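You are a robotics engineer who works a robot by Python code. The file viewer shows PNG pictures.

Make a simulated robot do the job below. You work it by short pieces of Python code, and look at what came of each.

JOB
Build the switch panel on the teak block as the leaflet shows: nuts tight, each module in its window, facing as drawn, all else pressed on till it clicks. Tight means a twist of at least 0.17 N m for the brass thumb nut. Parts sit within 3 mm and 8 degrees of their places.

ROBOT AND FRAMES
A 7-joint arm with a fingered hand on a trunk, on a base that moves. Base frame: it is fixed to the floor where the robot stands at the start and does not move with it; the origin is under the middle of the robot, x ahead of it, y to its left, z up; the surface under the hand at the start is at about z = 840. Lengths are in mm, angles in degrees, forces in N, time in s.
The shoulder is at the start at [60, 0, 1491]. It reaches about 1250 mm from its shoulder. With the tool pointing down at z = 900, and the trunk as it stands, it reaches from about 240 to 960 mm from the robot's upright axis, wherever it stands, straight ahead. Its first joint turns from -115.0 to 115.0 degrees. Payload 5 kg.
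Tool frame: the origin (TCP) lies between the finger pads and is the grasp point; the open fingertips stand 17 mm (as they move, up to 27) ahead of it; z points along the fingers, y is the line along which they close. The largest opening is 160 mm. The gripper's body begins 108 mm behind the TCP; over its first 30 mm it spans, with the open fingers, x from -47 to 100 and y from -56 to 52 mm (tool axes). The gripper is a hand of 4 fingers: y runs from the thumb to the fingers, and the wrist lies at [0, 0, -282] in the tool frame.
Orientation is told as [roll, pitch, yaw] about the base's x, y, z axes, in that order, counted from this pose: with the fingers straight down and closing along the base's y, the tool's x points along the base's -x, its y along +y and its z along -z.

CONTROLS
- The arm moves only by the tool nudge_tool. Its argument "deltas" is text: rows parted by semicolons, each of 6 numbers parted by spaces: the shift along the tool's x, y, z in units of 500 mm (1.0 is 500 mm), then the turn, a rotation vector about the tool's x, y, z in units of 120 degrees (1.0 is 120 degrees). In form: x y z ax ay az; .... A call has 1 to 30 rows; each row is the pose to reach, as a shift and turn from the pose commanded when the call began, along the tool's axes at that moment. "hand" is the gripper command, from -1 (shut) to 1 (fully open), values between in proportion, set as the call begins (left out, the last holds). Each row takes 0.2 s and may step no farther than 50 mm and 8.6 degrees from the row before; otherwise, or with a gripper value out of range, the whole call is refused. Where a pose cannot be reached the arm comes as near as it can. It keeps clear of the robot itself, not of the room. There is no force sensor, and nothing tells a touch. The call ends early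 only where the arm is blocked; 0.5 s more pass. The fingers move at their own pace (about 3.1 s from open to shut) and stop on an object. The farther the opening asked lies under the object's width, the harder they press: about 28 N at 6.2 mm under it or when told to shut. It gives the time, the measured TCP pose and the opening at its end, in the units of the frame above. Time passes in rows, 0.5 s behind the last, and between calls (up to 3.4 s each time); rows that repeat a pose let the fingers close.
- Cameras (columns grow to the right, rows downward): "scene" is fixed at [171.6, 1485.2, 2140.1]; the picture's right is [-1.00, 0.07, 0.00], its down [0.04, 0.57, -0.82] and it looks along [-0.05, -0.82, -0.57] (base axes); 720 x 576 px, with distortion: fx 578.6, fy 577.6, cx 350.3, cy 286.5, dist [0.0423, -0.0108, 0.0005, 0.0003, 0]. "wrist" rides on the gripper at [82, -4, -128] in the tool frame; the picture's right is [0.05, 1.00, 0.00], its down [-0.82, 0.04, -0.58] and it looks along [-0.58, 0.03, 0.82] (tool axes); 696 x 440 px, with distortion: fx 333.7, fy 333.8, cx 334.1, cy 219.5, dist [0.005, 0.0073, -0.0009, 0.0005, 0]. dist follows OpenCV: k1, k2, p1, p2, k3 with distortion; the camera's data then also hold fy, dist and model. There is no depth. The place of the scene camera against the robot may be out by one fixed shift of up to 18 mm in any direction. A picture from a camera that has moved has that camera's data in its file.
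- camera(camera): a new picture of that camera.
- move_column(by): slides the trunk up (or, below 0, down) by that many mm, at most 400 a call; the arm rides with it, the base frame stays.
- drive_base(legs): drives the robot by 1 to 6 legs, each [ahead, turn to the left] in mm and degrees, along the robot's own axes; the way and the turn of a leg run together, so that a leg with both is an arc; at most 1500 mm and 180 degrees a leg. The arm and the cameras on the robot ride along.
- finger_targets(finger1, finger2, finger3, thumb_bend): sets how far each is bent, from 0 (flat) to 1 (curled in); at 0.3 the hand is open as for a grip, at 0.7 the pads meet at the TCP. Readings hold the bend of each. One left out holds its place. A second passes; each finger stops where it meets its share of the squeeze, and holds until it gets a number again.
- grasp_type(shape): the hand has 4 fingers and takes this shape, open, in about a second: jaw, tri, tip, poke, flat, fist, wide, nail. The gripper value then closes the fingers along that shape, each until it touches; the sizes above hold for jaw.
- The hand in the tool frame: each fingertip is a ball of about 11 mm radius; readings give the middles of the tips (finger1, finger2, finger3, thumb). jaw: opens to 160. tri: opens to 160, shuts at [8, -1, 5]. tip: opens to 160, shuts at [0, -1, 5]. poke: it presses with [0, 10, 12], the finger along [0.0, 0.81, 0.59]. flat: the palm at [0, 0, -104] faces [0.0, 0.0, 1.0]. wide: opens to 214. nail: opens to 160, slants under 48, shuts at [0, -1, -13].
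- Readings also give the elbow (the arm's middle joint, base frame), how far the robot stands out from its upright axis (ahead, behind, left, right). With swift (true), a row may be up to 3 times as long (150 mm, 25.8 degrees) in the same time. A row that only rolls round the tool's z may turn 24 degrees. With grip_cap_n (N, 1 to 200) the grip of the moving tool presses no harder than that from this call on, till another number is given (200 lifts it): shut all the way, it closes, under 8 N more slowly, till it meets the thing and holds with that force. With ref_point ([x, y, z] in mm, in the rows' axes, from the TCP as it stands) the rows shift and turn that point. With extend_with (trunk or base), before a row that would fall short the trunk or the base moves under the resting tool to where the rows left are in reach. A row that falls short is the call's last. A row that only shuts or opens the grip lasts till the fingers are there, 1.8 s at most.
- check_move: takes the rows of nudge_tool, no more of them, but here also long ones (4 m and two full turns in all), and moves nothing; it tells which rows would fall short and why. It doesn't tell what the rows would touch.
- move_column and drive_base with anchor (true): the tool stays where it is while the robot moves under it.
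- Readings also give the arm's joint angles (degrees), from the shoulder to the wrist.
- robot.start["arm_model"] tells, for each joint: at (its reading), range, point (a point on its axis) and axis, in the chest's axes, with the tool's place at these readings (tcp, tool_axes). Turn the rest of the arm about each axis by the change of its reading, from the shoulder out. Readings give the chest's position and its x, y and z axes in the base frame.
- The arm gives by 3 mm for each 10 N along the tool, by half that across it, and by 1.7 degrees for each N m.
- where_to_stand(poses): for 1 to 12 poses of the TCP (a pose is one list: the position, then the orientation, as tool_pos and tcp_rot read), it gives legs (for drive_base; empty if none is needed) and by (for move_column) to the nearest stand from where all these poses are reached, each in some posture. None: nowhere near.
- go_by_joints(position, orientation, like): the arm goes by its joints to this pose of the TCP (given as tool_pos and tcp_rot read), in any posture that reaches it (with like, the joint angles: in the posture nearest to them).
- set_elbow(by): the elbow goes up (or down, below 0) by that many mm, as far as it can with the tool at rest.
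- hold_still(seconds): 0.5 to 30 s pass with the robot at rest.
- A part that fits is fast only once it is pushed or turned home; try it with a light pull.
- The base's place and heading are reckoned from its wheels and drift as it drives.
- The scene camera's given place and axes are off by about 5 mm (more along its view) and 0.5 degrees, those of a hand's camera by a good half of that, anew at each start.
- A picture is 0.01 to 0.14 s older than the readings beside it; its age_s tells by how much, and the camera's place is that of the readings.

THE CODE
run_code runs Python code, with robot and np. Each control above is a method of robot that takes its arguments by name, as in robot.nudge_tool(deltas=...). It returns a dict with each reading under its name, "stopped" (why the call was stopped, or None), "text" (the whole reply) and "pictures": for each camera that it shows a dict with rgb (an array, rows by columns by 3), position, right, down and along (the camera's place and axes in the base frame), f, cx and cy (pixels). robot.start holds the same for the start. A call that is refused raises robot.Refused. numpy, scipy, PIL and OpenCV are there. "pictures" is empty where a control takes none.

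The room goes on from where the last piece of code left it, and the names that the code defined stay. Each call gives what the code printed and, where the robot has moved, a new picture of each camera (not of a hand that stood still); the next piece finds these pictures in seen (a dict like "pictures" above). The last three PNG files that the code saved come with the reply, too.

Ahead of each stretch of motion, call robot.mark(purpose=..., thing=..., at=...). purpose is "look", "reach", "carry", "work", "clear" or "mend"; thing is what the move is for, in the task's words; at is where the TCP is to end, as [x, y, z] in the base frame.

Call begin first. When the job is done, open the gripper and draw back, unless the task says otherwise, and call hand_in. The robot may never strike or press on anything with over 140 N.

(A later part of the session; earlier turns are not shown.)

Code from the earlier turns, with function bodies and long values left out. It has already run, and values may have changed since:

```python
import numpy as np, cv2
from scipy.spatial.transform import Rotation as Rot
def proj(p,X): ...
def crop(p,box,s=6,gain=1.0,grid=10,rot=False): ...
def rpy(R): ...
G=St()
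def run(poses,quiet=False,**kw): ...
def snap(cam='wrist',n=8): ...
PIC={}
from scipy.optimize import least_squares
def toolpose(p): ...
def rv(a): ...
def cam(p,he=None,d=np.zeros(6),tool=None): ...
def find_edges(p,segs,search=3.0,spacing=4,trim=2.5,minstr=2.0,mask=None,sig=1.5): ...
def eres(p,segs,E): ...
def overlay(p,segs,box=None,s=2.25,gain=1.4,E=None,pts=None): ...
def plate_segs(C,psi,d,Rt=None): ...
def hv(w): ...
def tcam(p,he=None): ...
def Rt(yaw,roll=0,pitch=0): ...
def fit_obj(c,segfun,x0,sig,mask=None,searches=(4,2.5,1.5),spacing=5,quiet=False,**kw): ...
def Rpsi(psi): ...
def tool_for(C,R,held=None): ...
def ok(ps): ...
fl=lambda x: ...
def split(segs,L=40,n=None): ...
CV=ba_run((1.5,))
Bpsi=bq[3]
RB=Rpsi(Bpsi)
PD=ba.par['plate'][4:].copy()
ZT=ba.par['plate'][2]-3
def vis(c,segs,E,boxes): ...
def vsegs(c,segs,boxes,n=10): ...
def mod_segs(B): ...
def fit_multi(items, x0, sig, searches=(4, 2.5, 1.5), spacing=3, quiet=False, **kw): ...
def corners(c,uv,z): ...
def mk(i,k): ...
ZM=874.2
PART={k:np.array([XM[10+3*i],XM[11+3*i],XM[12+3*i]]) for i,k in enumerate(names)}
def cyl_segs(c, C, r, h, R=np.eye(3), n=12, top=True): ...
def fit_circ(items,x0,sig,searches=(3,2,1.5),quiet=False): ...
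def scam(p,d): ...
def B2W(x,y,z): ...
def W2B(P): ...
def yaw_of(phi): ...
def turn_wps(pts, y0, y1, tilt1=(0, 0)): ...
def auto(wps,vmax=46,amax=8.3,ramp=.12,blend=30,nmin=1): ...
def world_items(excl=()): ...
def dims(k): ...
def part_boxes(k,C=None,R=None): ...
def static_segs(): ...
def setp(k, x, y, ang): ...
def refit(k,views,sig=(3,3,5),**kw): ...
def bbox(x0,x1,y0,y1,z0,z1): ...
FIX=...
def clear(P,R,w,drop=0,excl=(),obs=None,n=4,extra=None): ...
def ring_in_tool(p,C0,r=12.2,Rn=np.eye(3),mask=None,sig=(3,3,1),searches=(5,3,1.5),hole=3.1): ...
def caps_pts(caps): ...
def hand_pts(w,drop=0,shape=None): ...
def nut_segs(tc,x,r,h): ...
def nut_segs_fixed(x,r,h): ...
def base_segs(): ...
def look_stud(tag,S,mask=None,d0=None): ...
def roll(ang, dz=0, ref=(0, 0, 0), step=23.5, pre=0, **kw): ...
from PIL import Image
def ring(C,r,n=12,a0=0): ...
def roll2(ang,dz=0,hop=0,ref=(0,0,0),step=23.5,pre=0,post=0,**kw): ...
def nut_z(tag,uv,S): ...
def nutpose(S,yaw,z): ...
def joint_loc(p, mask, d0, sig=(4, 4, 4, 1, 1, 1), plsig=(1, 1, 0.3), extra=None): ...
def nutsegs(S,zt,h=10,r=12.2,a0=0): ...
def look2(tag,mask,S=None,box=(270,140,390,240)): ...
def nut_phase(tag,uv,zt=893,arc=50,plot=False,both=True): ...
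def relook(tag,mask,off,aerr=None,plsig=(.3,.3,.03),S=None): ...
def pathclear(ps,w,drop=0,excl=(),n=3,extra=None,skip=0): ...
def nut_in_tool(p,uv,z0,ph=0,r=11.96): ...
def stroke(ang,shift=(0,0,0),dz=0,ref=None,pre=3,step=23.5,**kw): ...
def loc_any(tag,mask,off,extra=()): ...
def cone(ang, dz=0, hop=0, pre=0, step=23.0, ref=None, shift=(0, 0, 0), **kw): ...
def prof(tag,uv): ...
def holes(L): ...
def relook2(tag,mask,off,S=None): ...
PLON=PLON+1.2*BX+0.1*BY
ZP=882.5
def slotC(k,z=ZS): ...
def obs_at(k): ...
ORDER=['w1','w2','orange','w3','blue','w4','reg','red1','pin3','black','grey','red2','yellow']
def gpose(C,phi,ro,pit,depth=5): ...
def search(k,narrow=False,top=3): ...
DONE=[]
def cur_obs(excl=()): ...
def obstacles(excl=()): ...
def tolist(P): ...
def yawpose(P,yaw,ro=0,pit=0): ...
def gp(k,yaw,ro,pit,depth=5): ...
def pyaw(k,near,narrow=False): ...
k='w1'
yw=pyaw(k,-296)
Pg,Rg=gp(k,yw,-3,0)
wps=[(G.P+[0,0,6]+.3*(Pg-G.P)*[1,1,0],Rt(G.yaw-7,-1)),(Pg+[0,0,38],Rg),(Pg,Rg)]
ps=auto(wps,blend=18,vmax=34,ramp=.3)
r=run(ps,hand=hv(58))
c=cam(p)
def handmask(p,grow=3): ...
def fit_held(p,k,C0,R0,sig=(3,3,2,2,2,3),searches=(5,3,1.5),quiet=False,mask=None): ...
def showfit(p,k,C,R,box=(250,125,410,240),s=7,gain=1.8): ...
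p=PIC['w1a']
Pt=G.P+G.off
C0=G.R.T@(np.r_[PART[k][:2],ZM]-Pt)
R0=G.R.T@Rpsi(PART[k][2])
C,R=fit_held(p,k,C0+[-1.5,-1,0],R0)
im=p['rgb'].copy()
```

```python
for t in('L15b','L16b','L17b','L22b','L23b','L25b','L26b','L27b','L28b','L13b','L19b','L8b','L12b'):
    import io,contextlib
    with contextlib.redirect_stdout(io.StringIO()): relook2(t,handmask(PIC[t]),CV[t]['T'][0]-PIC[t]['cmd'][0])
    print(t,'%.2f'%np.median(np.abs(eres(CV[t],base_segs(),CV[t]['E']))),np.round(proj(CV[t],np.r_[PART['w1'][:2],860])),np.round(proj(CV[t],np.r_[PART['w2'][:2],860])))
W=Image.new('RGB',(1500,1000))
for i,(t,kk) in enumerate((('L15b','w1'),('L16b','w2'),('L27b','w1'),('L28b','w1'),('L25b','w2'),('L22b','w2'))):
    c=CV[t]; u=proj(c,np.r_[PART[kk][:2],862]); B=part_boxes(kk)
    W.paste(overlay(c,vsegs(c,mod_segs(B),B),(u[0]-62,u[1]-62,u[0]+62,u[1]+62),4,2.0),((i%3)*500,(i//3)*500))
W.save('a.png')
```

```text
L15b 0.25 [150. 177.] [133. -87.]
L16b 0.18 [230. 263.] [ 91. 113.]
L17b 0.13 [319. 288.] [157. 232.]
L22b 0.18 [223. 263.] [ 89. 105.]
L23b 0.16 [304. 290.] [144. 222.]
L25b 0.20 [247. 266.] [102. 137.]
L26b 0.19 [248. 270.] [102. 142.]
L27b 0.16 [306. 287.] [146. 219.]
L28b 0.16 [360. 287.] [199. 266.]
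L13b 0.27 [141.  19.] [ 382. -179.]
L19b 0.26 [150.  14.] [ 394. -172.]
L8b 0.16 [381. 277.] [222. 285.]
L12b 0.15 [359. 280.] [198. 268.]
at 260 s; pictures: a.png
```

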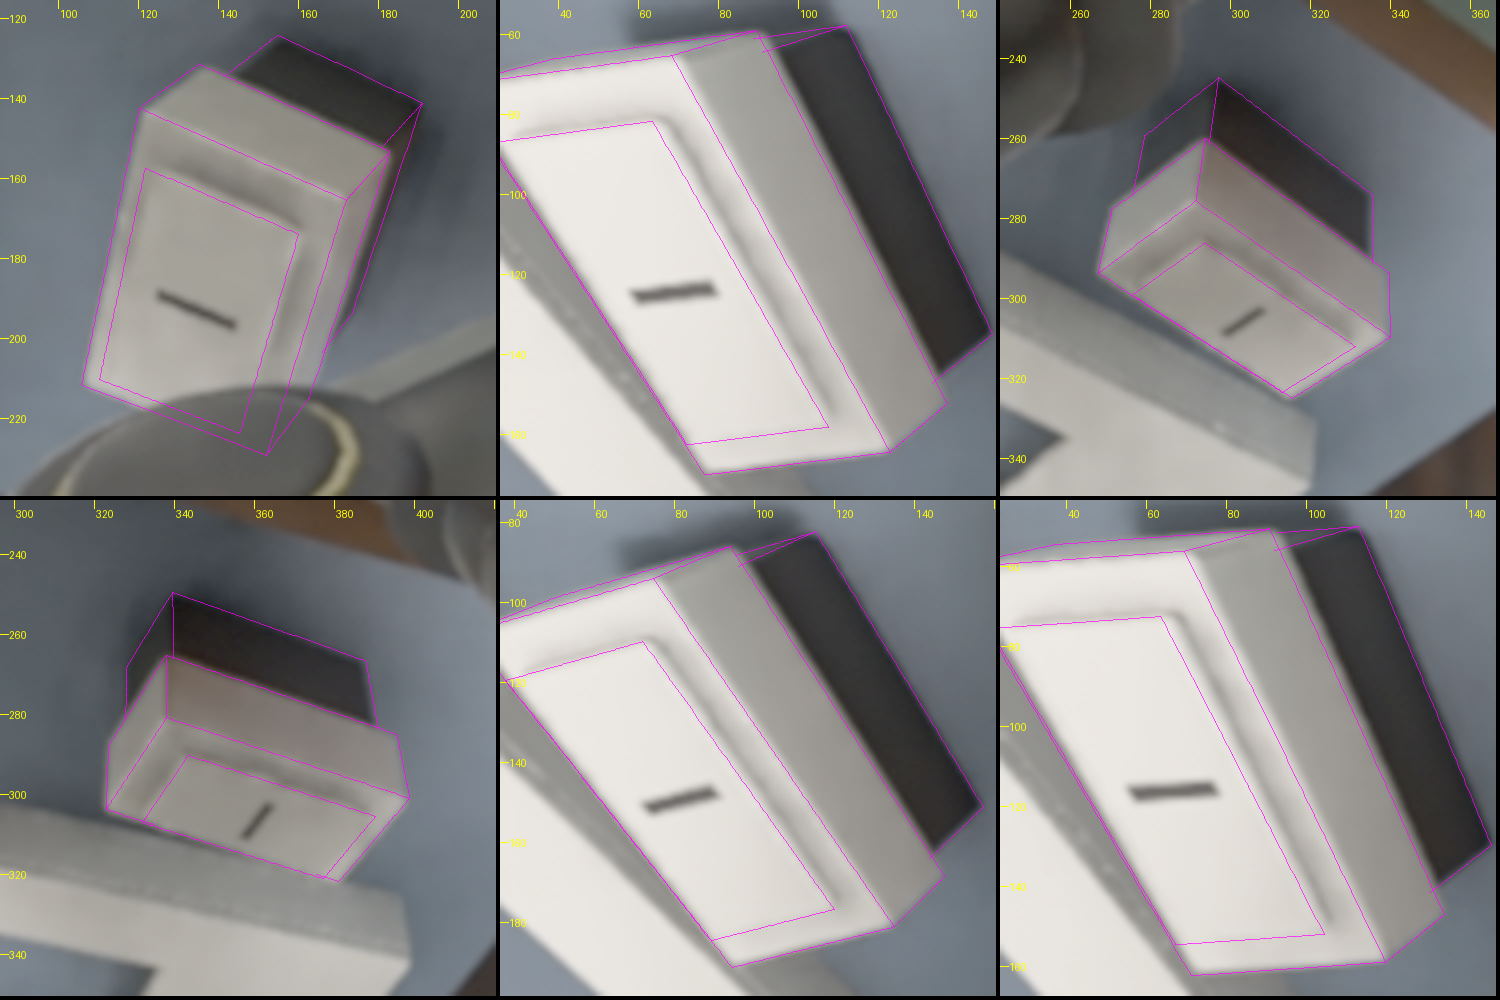

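```python
def out_segs(k,C,R,campos):
    W_,L,h,w,l,b=dims(k)[:6]; q=R.T@(np.array(campos)-C)
    if abs(q[0])>=abs(q[1]): ex=R[:,0]*np.sign(q[0]); ey=R[:,1]
    else: ex=R[:,1]*np.sign(q[1]); ey=R[:,0]; W_,L,w,l=L,W_,l,w
    ez=R[:,2]; pt=lambda x,y,z:C+x*ex+y*ey+z*ez
    S=[(pt(W_/2,-L/2,-h),pt(W_/2,L/2,-h)),(pt(-W_/2,-L/2,0),pt(-W_/2,L/2,0)),(pt(w/2,-l/2,-h-b),pt(w/2,l/2,-h-b))]
    for s in(-1,1): S+=[(pt(-W_/2,s*L/2,0),pt(W_/2,s*L/2,0)),(pt(W_/2,s*L/2,0),pt(W_/2,s*L/2,-h)),(pt(w/2,s*l/2,-h-4),pt(w/2,s*l/2,-h-b))]
    return S
def fit_held(p,k,C0,R0,sig=(3,3,2,2,2,3),searches=(5,3,1.5),quiet=False,mask=None,piv=(0,0,5),minstr=1.2):
    t=tcam(p); m=handmask(p,1) if mask is None else mask; piv=np.array(piv,float)
    def T(x): Q=rv(x[3:]); return piv+Q@(C0-piv)+x[:3],Q@R0
    x=fit_obj(t,lambda x:out_segs(k,*T(x),t['position']),np.zeros(6),sig,m,searches,spacing=2,quiet=True,minstr=minstr); C,R=T(x)
    S=out_segs(k,C,R,t['position']); E=G.E[0]; r=eres(t,S,E); G.S=S
    if not quiet: print(k,'in tool',C,'drot',x[3:],'res/edge',[(i,int((E[:,0]==i).sum()),round(float(np.median(r[E[:,0]==i])),2)) for i in range(len(S)) if (E[:,0]==i).any()])
    return C,R
def showfit(p,box=(250,125,410,240),s=7,gain=1.8): return overlay(tcam(p),G.S,box,s,gain,E=G.E[0])
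p=PIC['w1a']
C,R=fit_held(p,'w1',C0+[-1.5,-1,0],R0,sig=(3,3,2,.2,.2,3))
showfit(p).save('a.png')
C,R=fit_held(p,'w1',C0+[-1.5,-1,0],R0)
```

```text
w1 in tool [ 0.09 -2.22 -0.04] drot [0.15 0.34 0.11] res/edge [(0, 48, 0.13), (1, 47, -0.22), (2, 33, 0.25), (3, 22, -0.22), (4, 6, -0.16), (5, 5, -0.16), (6, 22, 0.09), (7, 6, 0.46), (8, 5, 1.18)]
w1 in tool [ 0.04 -2.18 -0.02] drot [0.5  0.54 0.29] res/edge [(0, 48, 0.15), (1, 47, -0.23), (2, 32, 0.08), (3, 22, -0.15), (4, 6, -0.12), (5, 5, -0.47), (6, 22, 0.06), (7, 6, 0.42), (8, 5, 0.91)]
at 260 s; pictures: a.png
```

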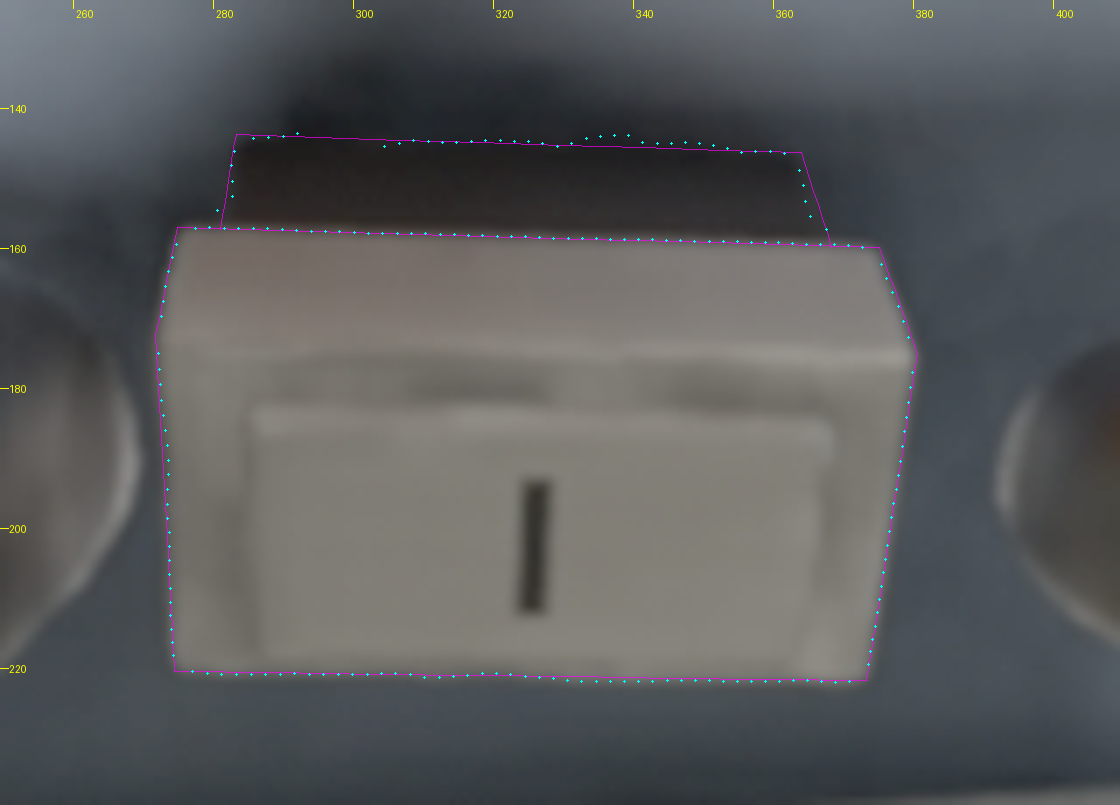

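```python
HELD=(C,R)
P1=G.P+G.R@[0,-1.2,0]
r=run([(P1,G.R)]*4,hand=-1,grip_cap_n=10); print(r['fingertips'],r['bend'])
robot.mark(purpose='carry',thing='white switch',at=tolist(slotC('w1',905)))
r=run([(P1+[0,0,z],G.R) for z in(4,14,28,42,50)]); print(r['fingertips'],r['bend'])
p=PIC['w1b']=snap('wrist',12)
HELD=fit_held(p,'w1',C+[0,1.2,0],R); showfit(p).save('a.png')
```

```text
t=260.9 pos [551.9, 145.6, 873.9] rot [2.9, 0.0, 63.6] w 41.5 err [ 1.6 -1.  -1.2] aerr [ 1.3  2.6 -0.1] stopped None
[[30.1, 117.0, -9.3], [0.0, 29.3, 6.5], [-30.6, 116.9, -8.6], [0.4, -33.9, 3.6]] [0.09, 0.6, 0.09, 0.59]
t=262.4 pos [551.6, 147.0, 925.3] rot [3.0, 0.0, 63.5] w 40.4 err [1.3 0.4 0.2] aerr [ 1.3  2.7 -0.2] stopped None
[[29.9, 95.5, 3.6], [0.0, 29.3, 6.5], [-29.9, 95.2, 3.9], [0.4, -33.9, 3.6]] [0.27, 0.6, 0.27, 0.59]
w1 in tool [-0.05  0.42  0.25] drot [ 0.07 -0.55  0.05] res/edge [(0, 48, 0.09), (1, 47, -0.06), (2, 38, 0.01), (3, 6, -0.06), (4, 6, -0.26), (5, 5, -0.14), (6, 4, 0.11), (7, 5, 0.22), (8, 5, 0.21)]
at 262 s; pictures: scene, wrist, a.png
```

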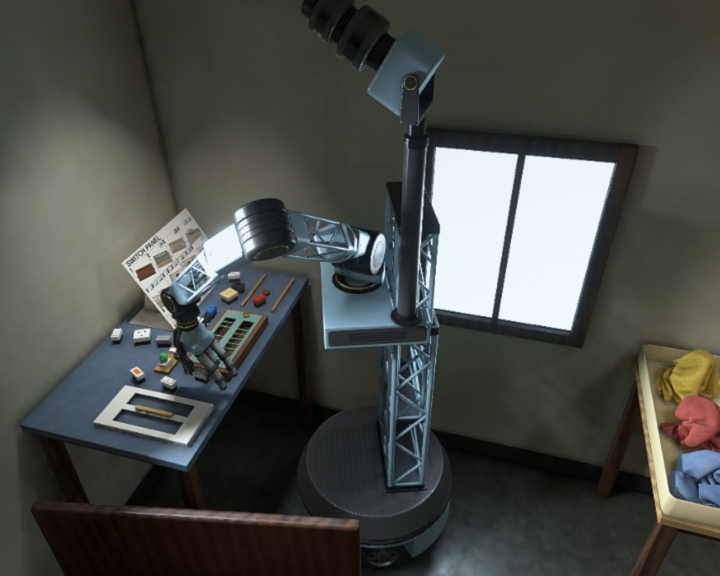

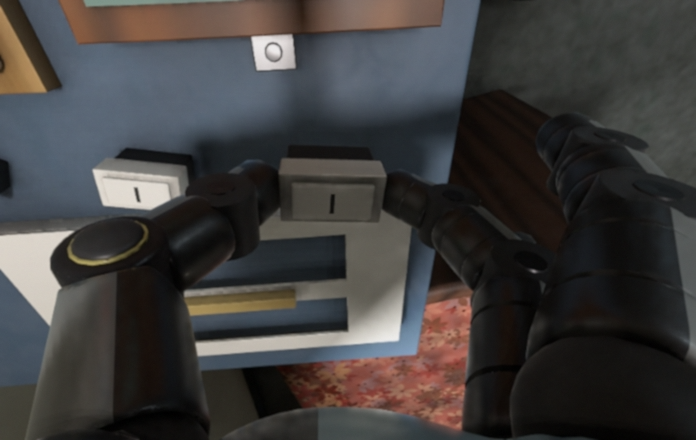

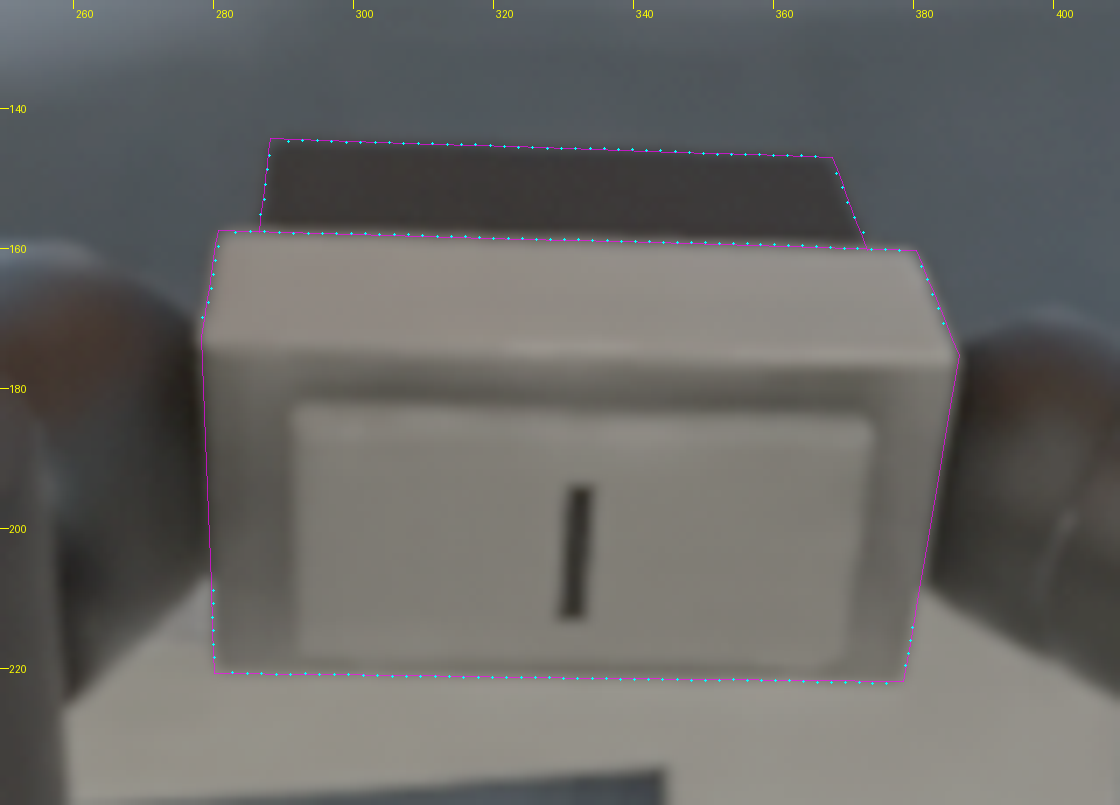

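```python
R0=np.diag([-1.,1,-1]); print(rpy(G.R),G.last['tcp_rot'])
def slotR(held,yaw):
    # the block-aligned attitude (either way round) nearest to the tool yaw wanted
    best=min((RB,RB@rv([0,0,180])),key=lambda Q:Rot.from_matrix(tool_for(np.zeros(3),Q,held)[1].T@Rt(yaw)).magnitude()); return best
def held_pts(k,held):
    B=part_boxes(k,*held)[:2]; pts=[Cb+Rb@(np.array(h)*[a,b,cz]) for Cb,Rb,h in B for a in(-1,0,1) for b in(-1,0,1) for cz in(-1,1)]
    return np.array(pts),np.zeros(len(pts))
k='w1'; RS=slotR(HELD,-291); Ph,Rh=tool_for(slotC(k,ZP+34.9+4),RS,HELD); Ph=Ph-G.off
wps=[(G.P+[0,0,17]+.25*(Ph-G.P)*[1,1,0],G.R),(Ph+[0,0,21]-.1*(Ph-G.P)*[1,1,0],Rh),(Ph,Rh)]
ps=auto(wps,blend=12,vmax=30,ramp=.3); print(len(ps),pathclear(ps,44,drop=18,excl=(k,),n=4,extra=held_pts(k,HELD)),ok(ps))
r=run(ps); G.yaw=-291
def look_slot(tag,k,off=None,show_=True):
    global HELD
    p=PIC[tag]=snap('wrist',16); t=tcam(p)
    HELD=fit_held(p,k,*HELD,searches=(3,2,1.5),quiet=True); Sh=G.S; Eh=G.E[0]
    m=handmask(p).astype(np.uint8); pts=proj(t,held_pts(k,HELD)[0]); cv2.fillConvexPoly(m,cv2.convexHull(pts.astype(np.int32)),1); m=cv2.dilate(m,np.ones((5,5),np.uint8))>0
    c=loc_plate(p,m,G.off if off is None else off); CV[tag]=c; Pt,Rtool=c['T']
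    Cw=Pt+Rtool@HELD[0]; Rw=Rtool@HELD[1]; bot=Cw-Rw[:,2]*34.9; e=RB.T@(bot-slotC(k,ZP)); ang=Rot.from_matrix(Rw@RS.T).as_rotvec(degrees=True)@RB
    print(tag,'held',HELD[0],'| body bottom vs window',e,'tilt',ang,'| true-cmd',Pt-G.P,'med %.2f n %d'%(c['med'],len(c['E'])))
    if show_:
        u=proj(c,slotC(k,ZP)); overlay(c,c['S']+[(Pt+Rtool@a,Pt+Rtool@b) for a,b in Sh],(u[0]-110,u[1]-65,u[0]+110,u[1]+95),6,1.8).save('a.png')
    return c,e,ang
def loc_plate(p,m,off):
    # camera pose against the plate's windows; placed modules hide edges and add their own
    boxes=sum([part_boxes(n,slotC(n),RB)[:1] for n in DONE],[])+FIX['nuts']
    ps_=plate_segs(PLON,Bpsi,PD); segs=split(ps_[:4],n=3)+ps_[4:]
    d0=np.r_[p['cmd'][0]-toolpose(p)[0]+off,0,0,0]; best=None
    for dd in([0,0,0],[1.2,0,0],[-1.2,0,0],[0,1.2,0],[0,-1.2,0]):
        d=d0+np.r_[dd,0,0,0]
        for se in(3,2,1.5):
            cc=cam(p,None,d); E=vis(cc,segs,find_edges(cc,segs,search=se,mask=m,spacing=4),boxes)
            def f(d):
                r=eres(cam(p,None,d),segs,E)/.4; return np.r_[np.sign(r)*np.sqrt(2*np.log1p(r*r/2)),(d-d0)/np.array([2,2,1.5,.15,.15,.4])]
            d=least_squares(f,d).x
        r=np.abs(eres(cam(p,None,d),segs,E)); sc=(r<.4).sum()
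        if best is None or sc>best[0]: best=(sc,d,E,np.median(r))
    c=cam(p,None,best[1]); c['d']=best[1]; c['E']=best[2]; c['S']=segs; c['med']=best[3]; return c
c,e,ang=look_slot('w1c',k)
```

```text
[ 3.    0.   63.73] [3.0, 0.0, 63.5]
7 [(4.9, 'block', 'held', 6), (10.0, 'nuts', 'held', 5), (48.0, 'table', 'held', 6), (58.6, 'w2', 'th', 0)] True
t=264.2 pos [563.1, 7.0, 920.5] rot [3.4, -0.3, 68.8] w 40.4 err [ 0.8  0.6 -2. ] aerr [ 0.2 -0.3 -0.5] stopped None
w1c held [ 0.61  0.57 -1.39] | body bottom vs window [ 0.01 -0.69  4.93] tilt [-0.05 -0.34 -0.51] | true-cmd [ 0.53  0.01 -1.63] med 0.15 n 495
at 264 s; pictures: scene, wrist, a.png
```

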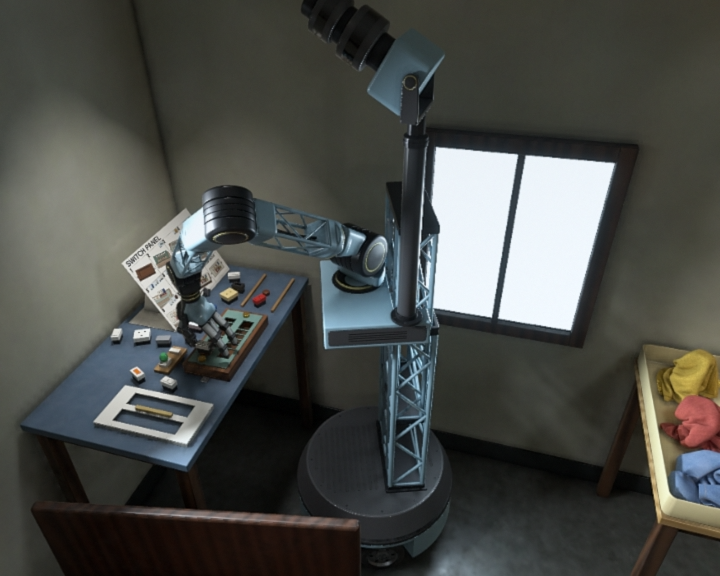

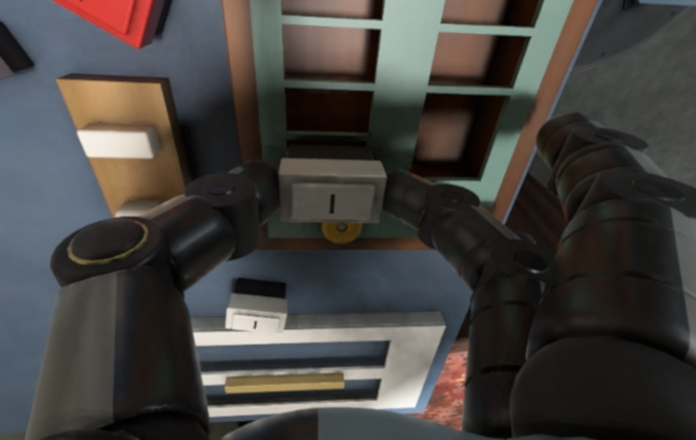

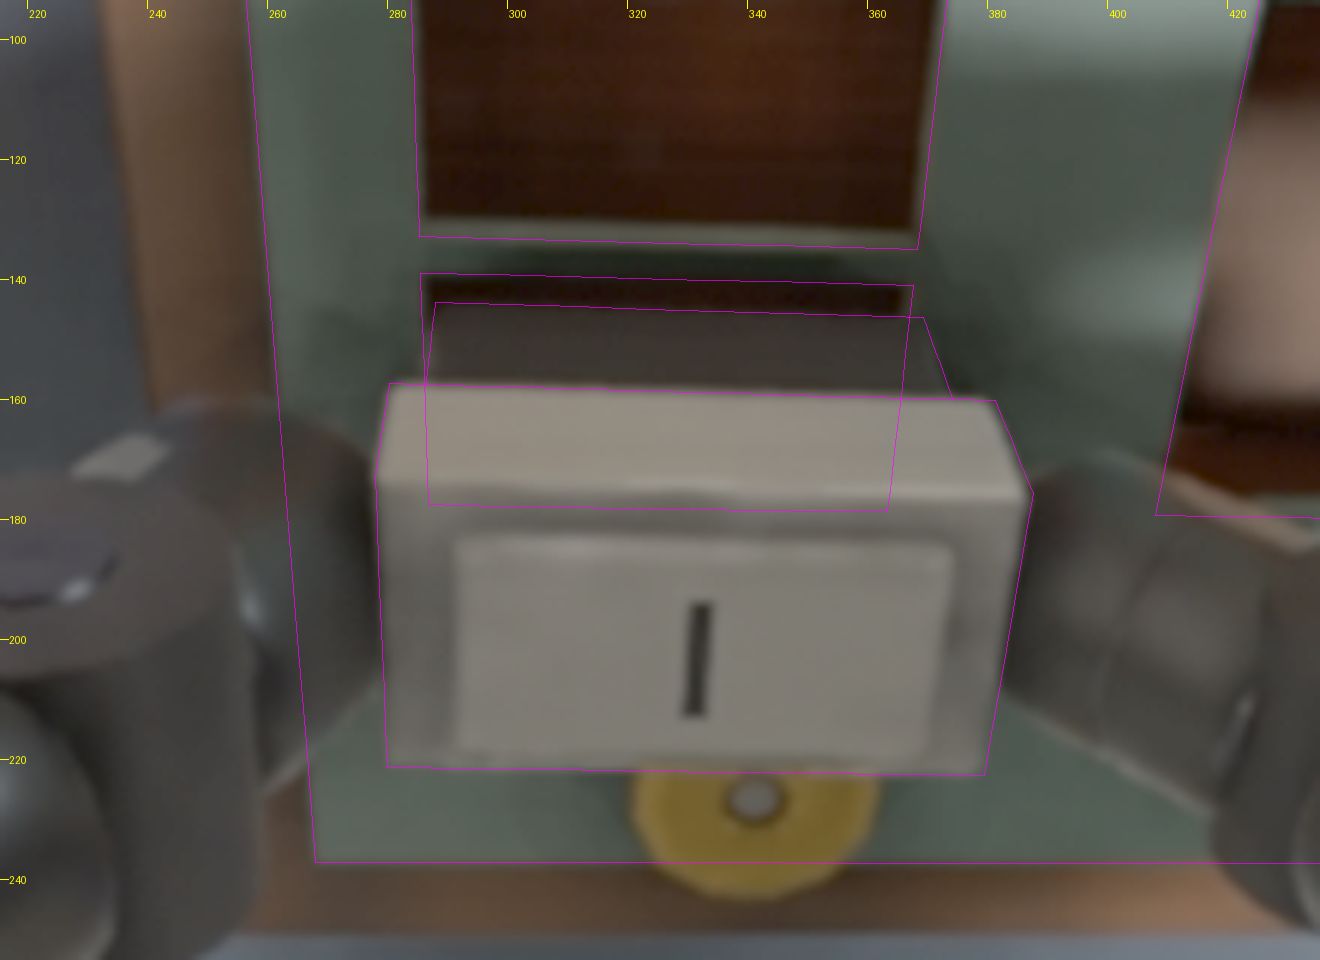

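```python
NOMASK=np.zeros((440,696),bool)
for tag in('w1a','w1b','w1c'):
    fit_held(PIC[tag],'w1',np.array([0,.4 if tag!='w1a' else -2.2,0]),HELD[1],mask=NOMASK,searches=(3,2,1.5))
def plate_vis(campos,th=3.0,pd=None):
    ps_=plate_segs(PLON,Bpsi,PD if pd is None else pd); out=[]; campos=np.array(campos)
    for i in range(0,len(ps_),4):
        cen=np.mean([a for a,b in ps_[i:i+4]],0)
        for a,b in ps_[i:i+4]:
            m=(a+b)/2; nrm=(cen-m)*(1 if i else -1); nrm/=np.linalg.norm(nrm)
            dz=np.array([0,0,-th]) if (campos-m)@nrm>0 else np.zeros(3)
            out+=split([(a+dz,b+dz)],n=3) if i==0 else [(a+dz,b+dz)]
    return out
c=CV['w1c']; p=PIC['w1c']; m=handmask(p).astype(np.uint8); m[135:228,272:392]=1; m=m>0
x=np.r_[c['d'],3.0,PD[3:]]
for se in(2.5,1.5,1.2):
    sf=lambda x:plate_vis(c['position'],x[6],np.r_[PD[:3],x[7:]])
    E=vis(cam(p,None,x[:6]),sf(x),find_edges(cam(p,None,x[:6]),sf(x),search=se,mask=m,spacing=3),FIX['nuts'])
    def f(x):
        r=eres(cam(p,None,x[:6]),sf(x),E)/.3; return np.r_[np.sign(r)*np.sqrt(2*np.log1p(r*r/2)),(x[:6]-c['d'])/np.array([2,2,1.5,.15,.15,.4]),(x[6:]-np.r_[3,PD[3:]])/.3]
    x=least_squares(f,x).x
print(x-np.r_[c['d'],0,0,0,0],np.median(np.abs(eres(cam(p,None,x[:6]),sf(x),E))),len(E))
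overlay(cam(p,None,x[:6]),sf(x),(220,0,560,260),4,1.8,E=E).save('a.png')
```

```text
w1 in tool [ 0.04 -2.18 -0.02] drot [ 0.09 -0.    0.02] res/edge [(0, 48, 0.15), (1, 47, -0.23), (2, 32, 0.08), (3, 22, -0.14), (4, 6, -0.12), (5, 5, -0.5), (6, 22, 0.06), (7, 6, 0.42), (8, 5, 0.89)]
w1 in tool [-0.03  0.47  0.23] drot [ 0.22 -0.56  0.1 ] res/edge [(0, 48, 0.08), (1, 47, -0.05), (2, 38, 0.0), (3, 22, -0.04), (4, 6, -0.18), (5, 5, -0.11), (6, 22, -0.06), (7, 6, 0.34), (8, 5, 0.24)]
w1 in tool [ 0.09  0.44 -0.54] drot [-0.23  0.31 -0.12] res/edge [(0, 48, 0.26), (1, 47, -0.36), (2, 37, 0.0), (3, 22, -0.37), (4, 6, -0.06), (5, 5, -0.71), (6, 22, 0.28), (7, 6, 0.46), (8, 5, -0.1)]
[ 0.15 -0.32 -0.19  0.24  0.17  0.05  4.45  2.93 12.55 55.56] 0.1443907538403137 633
at 264 s; pictures: a.png
```

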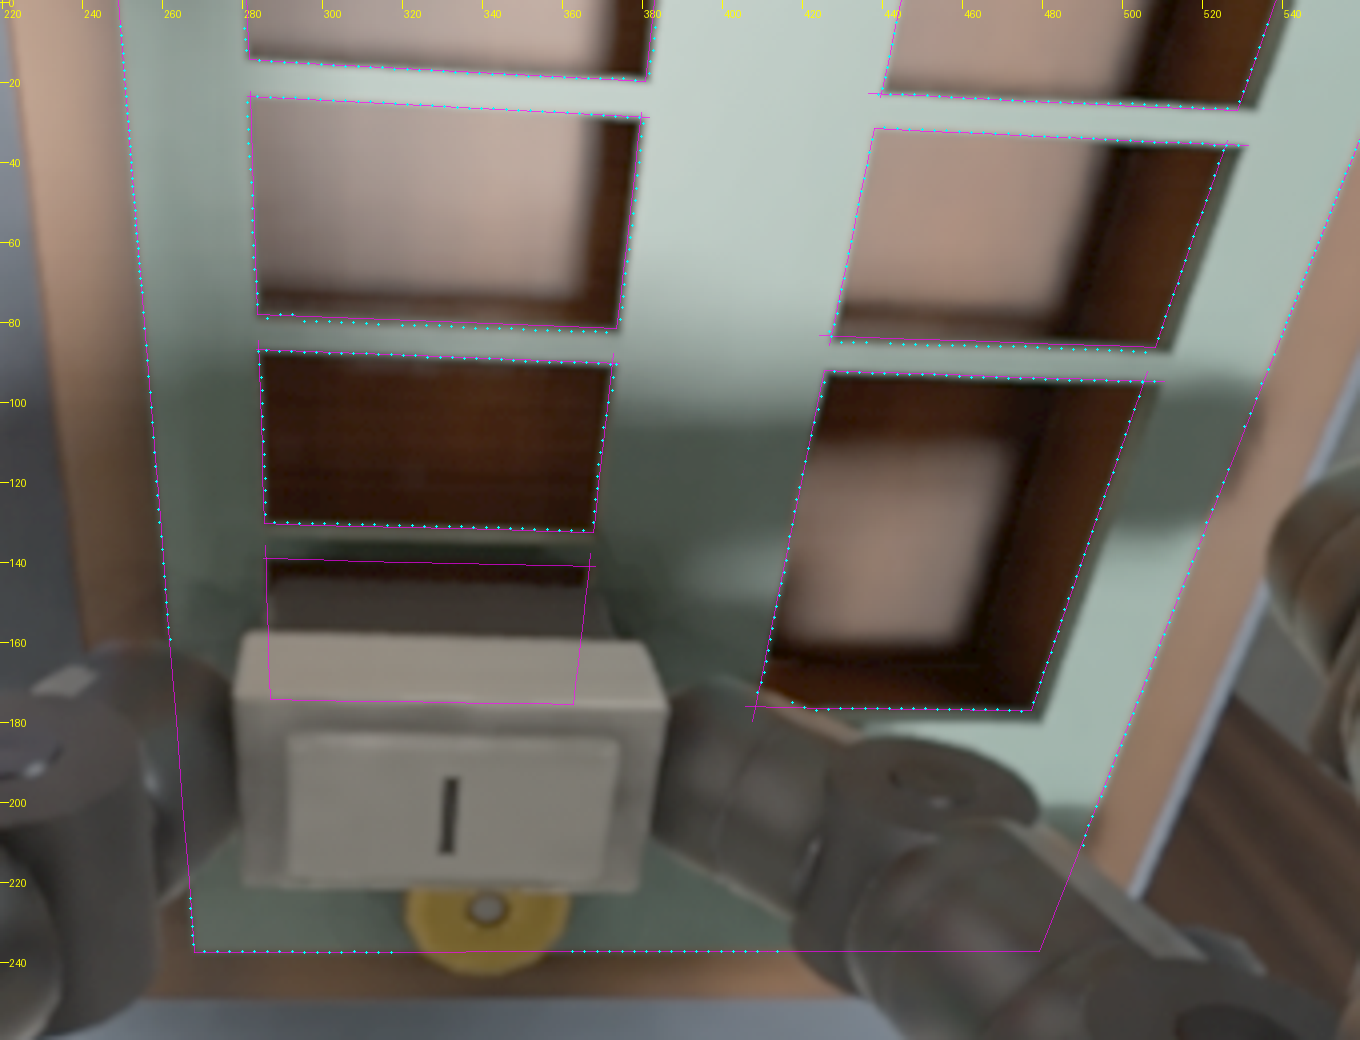

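```python
PD=np.r_[PD[:3],3.05,12.65,55.45]
def loc_plate(p,m,off,done=None):
    boxes=sum([part_boxes(n,slotC(n),RB) for n in (DONE if done is None else done)],[])+FIX['nuts']
    boxes=[(C_,R_,np.array(h)+.6) for C_,R_,h in boxes]
    d0=np.r_[p['cmd'][0]-toolpose(p)[0]+off,0,0,0]; best=None; segs=plate_vis(cam(p,None,d0)['position'],4.2)
    for dd in([0,0,0],[1.2,0,0],[-1.2,0,0],[0,1.2,0],[0,-1.2,0]):
        d=d0+np.r_[dd,0,0,0]
        for se in(3,2,1.3):
            cc=cam(p,None,d); E=vis(cc,segs,find_edges(cc,segs,search=se,mask=m,spacing=4),boxes)
            def f(d):
                r=eres(cam(p,None,d),segs,E)/.4; return np.r_[np.sign(r)*np.sqrt(2*np.log1p(r*r/2)),(d-d0)/np.array([2,2,1.5,.12,.12,.4])]
            d=least_squares(f,d).x
        r=np.abs(eres(cam(p,None,d),segs,E)); sc=(r<.4).sum()
        if best is None or sc>best[0]: best=(sc,d,E,np.median(r))
    c=cam(p,None,best[1]); c['d']=best[1]; c['E']=best[2]; c['S']=segs; c['med']=best[3]; return c
def look_slot(tag,k,off=None,new=True,zsig=.05,f='a.png'):
    global HELD
    if new: PIC[tag]=snap('wrist',16)
    p=PIC[tag]; t=tcam(p)
    HELD=fit_held(p,k,*HELD,sig=(2,2,zsig,1.5,2,2),searches=(3,2,1.5),quiet=True,mask=NOMASK); Sh=G.S; hr=np.median(np.abs(eres(t,Sh,G.E[0])))
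    m=handmask(p).astype(np.uint8); pts=proj(t,held_pts(k,HELD)[0]); cv2.fillConvexPoly(m,cv2.convexHull(pts.astype(np.int32)),1); m=cv2.dilate(m,np.ones((5,5),np.uint8))>0
    c=CV[tag]=loc_plate(p,m,G.off if off is None else off); Pt,Rtool=c['T']
    Cw=Pt+Rtool@HELD[0]; Rw=Rtool@HELD[1]; bot=Cw-Rw[:,2]*34.9; e=RB.T@(bot-slotC(k,ZP)); ang=Rot.from_matrix(Rw@RS.T).as_rotvec(degrees=True)@RB
    print(tag,'held',HELD[0],'(%.2f)'%hr,'| bottom vs window',e,'tilt',ang,'| true-cmd',Pt-p['cmd'][0],'med %.2f n %d'%(c['med'],len(c['E'])))
    u=proj(c,slotC(k,ZP)); overlay(c,c['S']+[(Pt+Rtool@a,Pt+Rtool@b) for a,b in Sh],(u[0]-110,u[1]-65,u[0]+110,u[1]+95),6,1.8).save(f)
    return c,e,ang
HELD=fit_held(PIC['w1b'],'w1',np.array([0,.4,0]),HELD[1],mask=NOMASK,searches=(3,2,1.5),quiet=True)
c,e,ang=look_slot('w1c','w1',new=False)
```

```text
w1c held [-0.28  0.43  0.16] (0.24) | bottom vs window [-0.47 -0.97  3.37] tilt [-0.78 -0.68 -0.09] | true-cmd [ 0.57 -0.22 -1.63] med 0.16 n 491
at 264 s; pictures: a.png
```

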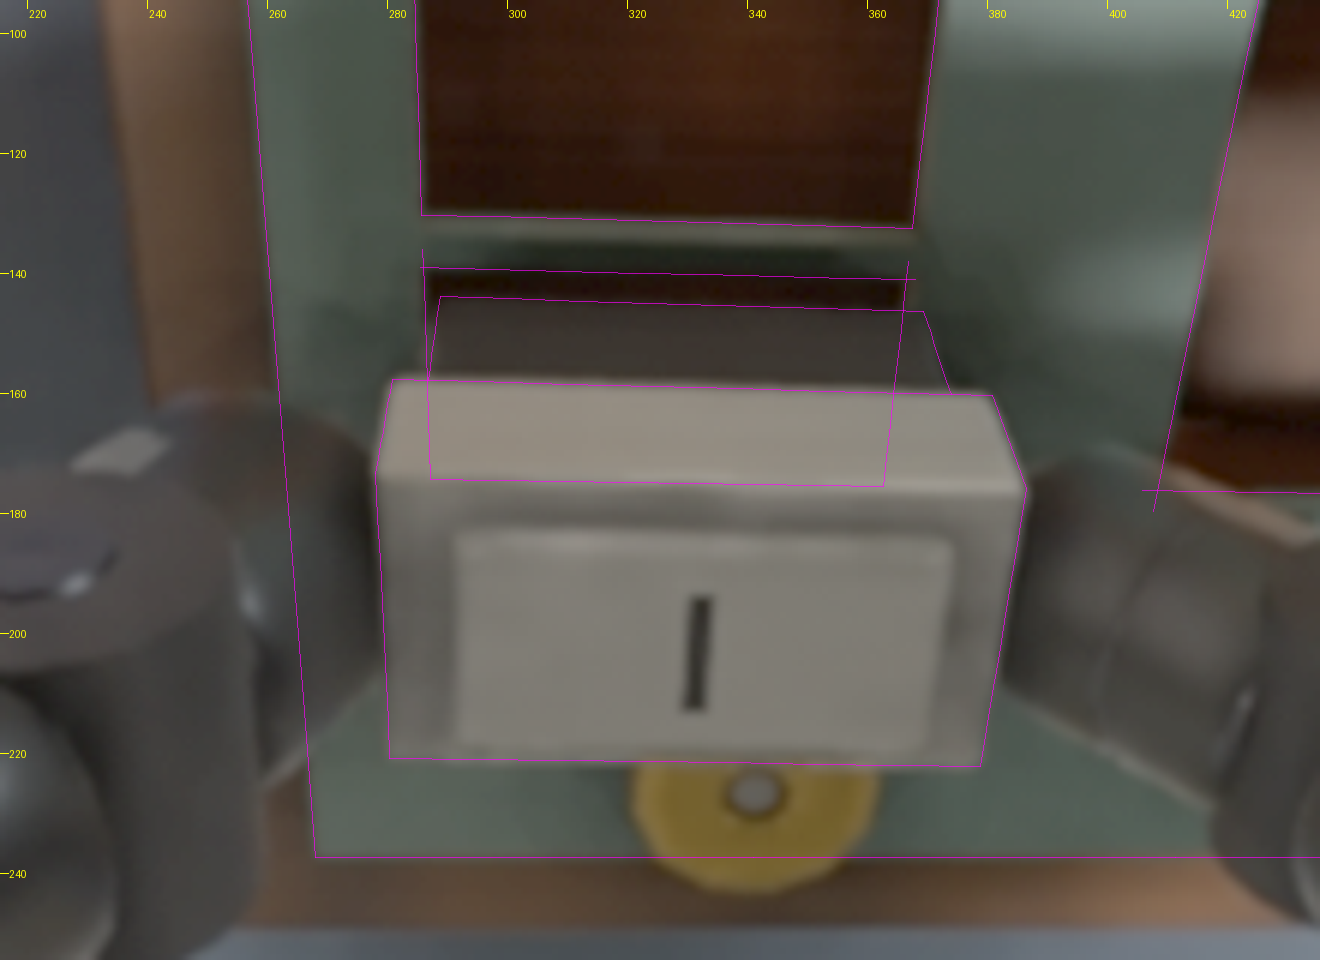

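```python
def nudge_in(e,ang,h,gain=1.,rot=True):
    # bring the body's bottom over the window's middle, h above the plate
    dR=rv(-(RB@(ang*[.6,.6,1]))) if rot else np.eye(3); bot=G.P+G.R@(HELD[0]-HELD[1][:,2]*34.9)
    R2=dR@G.R; P2=bot+RB@np.array([-e[0]*gain,-e[1]*gain,h-e[2]])-R2@(HELD[0]-HELD[1][:,2]*34.9); return P2,R2
P2,R2=nudge_in(e,ang,1.0); run([(P2,R2)])
c,e,ang=look_slot('w1d',k,off=CV['w1c']['T'][0]-PIC['w1c']['cmd'][0])
if abs(e[0])<.55 and abs(e[1])<.5:
    P2,R2=nudge_in(e,ang,e[2],gain=.5,rot=False); run([(P2-[0,0,z],R2) for z in(2,4.5)])
    c,e,ang=look_slot('w1e',k,off=CV['w1d']['T'][0]-PIC['w1d']['cmd'][0],zsig=1,f='b.png')
```

```text
t=264.8 pos [562.7, 6.3, 918.0] rot [3.0, -0.3, 69.2] w 40.4 err [ 0.1  0.8 -2.2] aerr [-0.1 -0.1 -0.2] stopped None
w1d held [-0.24  0.45  0.1 ] (0.28) | bottom vs window [ 0.82 -0.06  0.94] tilt [ 0.05 -0.46  0.28] | true-cmd [ 0.08 -0.74 -1.76] med 0.15 n 473
at 265 s; pictures: scene, wrist, a.png
```

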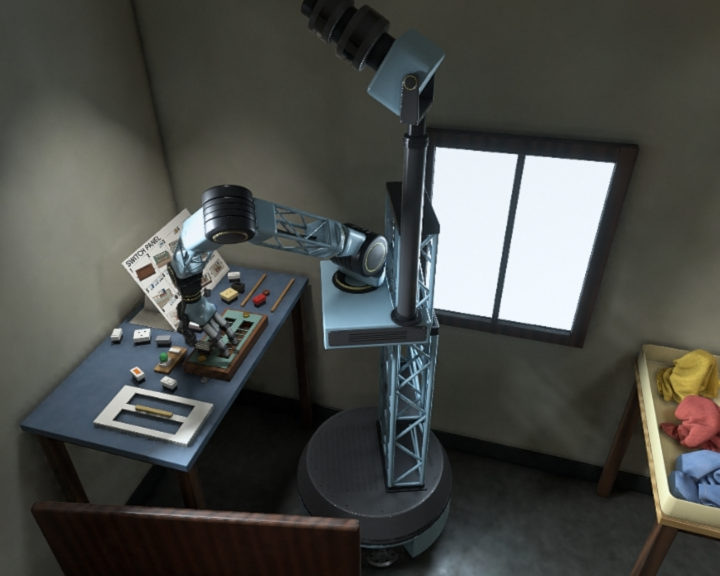

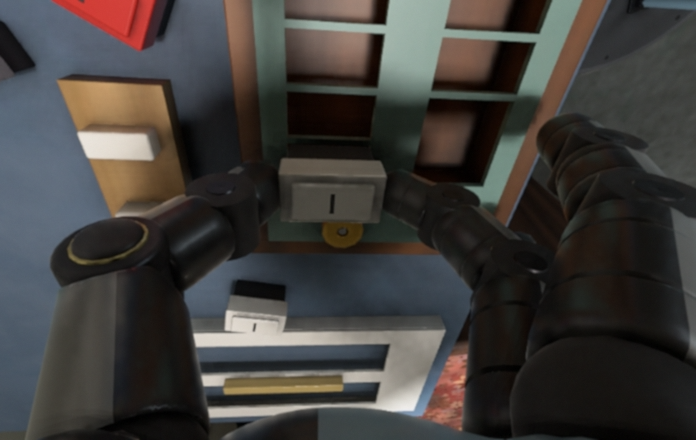

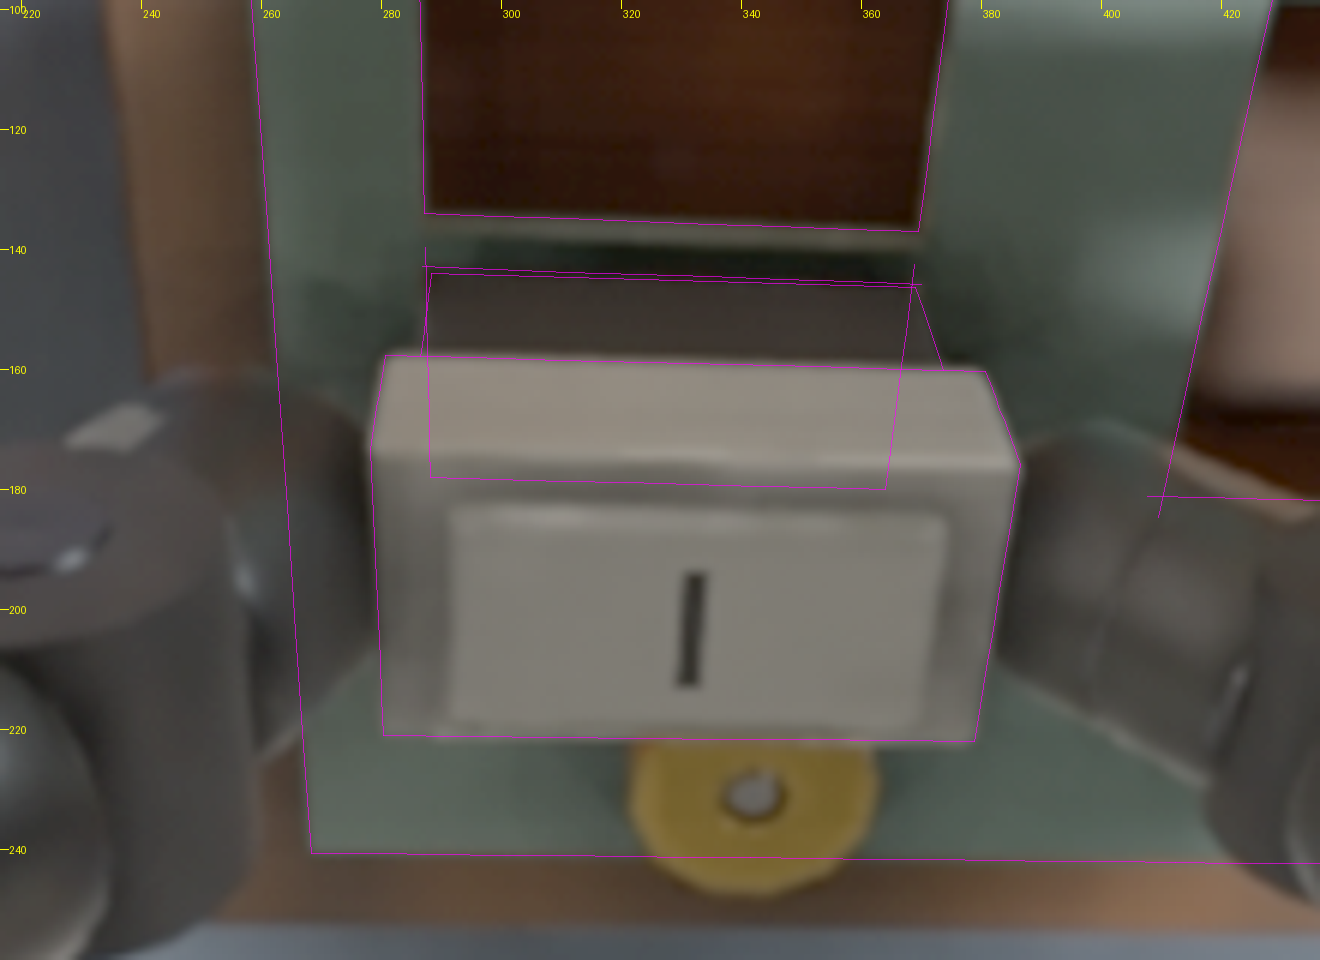

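```python
P2,R2=nudge_in(e,ang,e[2],gain=.9,rot=False); run([(P2-[0,0,z],R2) for z in(0.3,2,4.5)])
c,e,ang=look_slot('w1e',k,off=CV['w1d']['T'][0]-PIC['w1d']['cmd'][0],zsig=1)
```

```text
t=265.9 pos [561.5, 3.9, 914.0] rot [3.0, -0.3, 69.2] w 40.5 err [-1.5 -2.3 -1.7] aerr [-0.1 -0.1 -0.2] stopped None
w1e held [-0.33  0.52 -1.03] (0.21) | bottom vs window [ 3.59  0.96 -1.22] tilt [ 1.06 -4.61 -0.5 ] | true-cmd [ 0.05 -1.86 -0.67] med 0.14 n 471
at 266 s; pictures: scene, wrist, a.png
```

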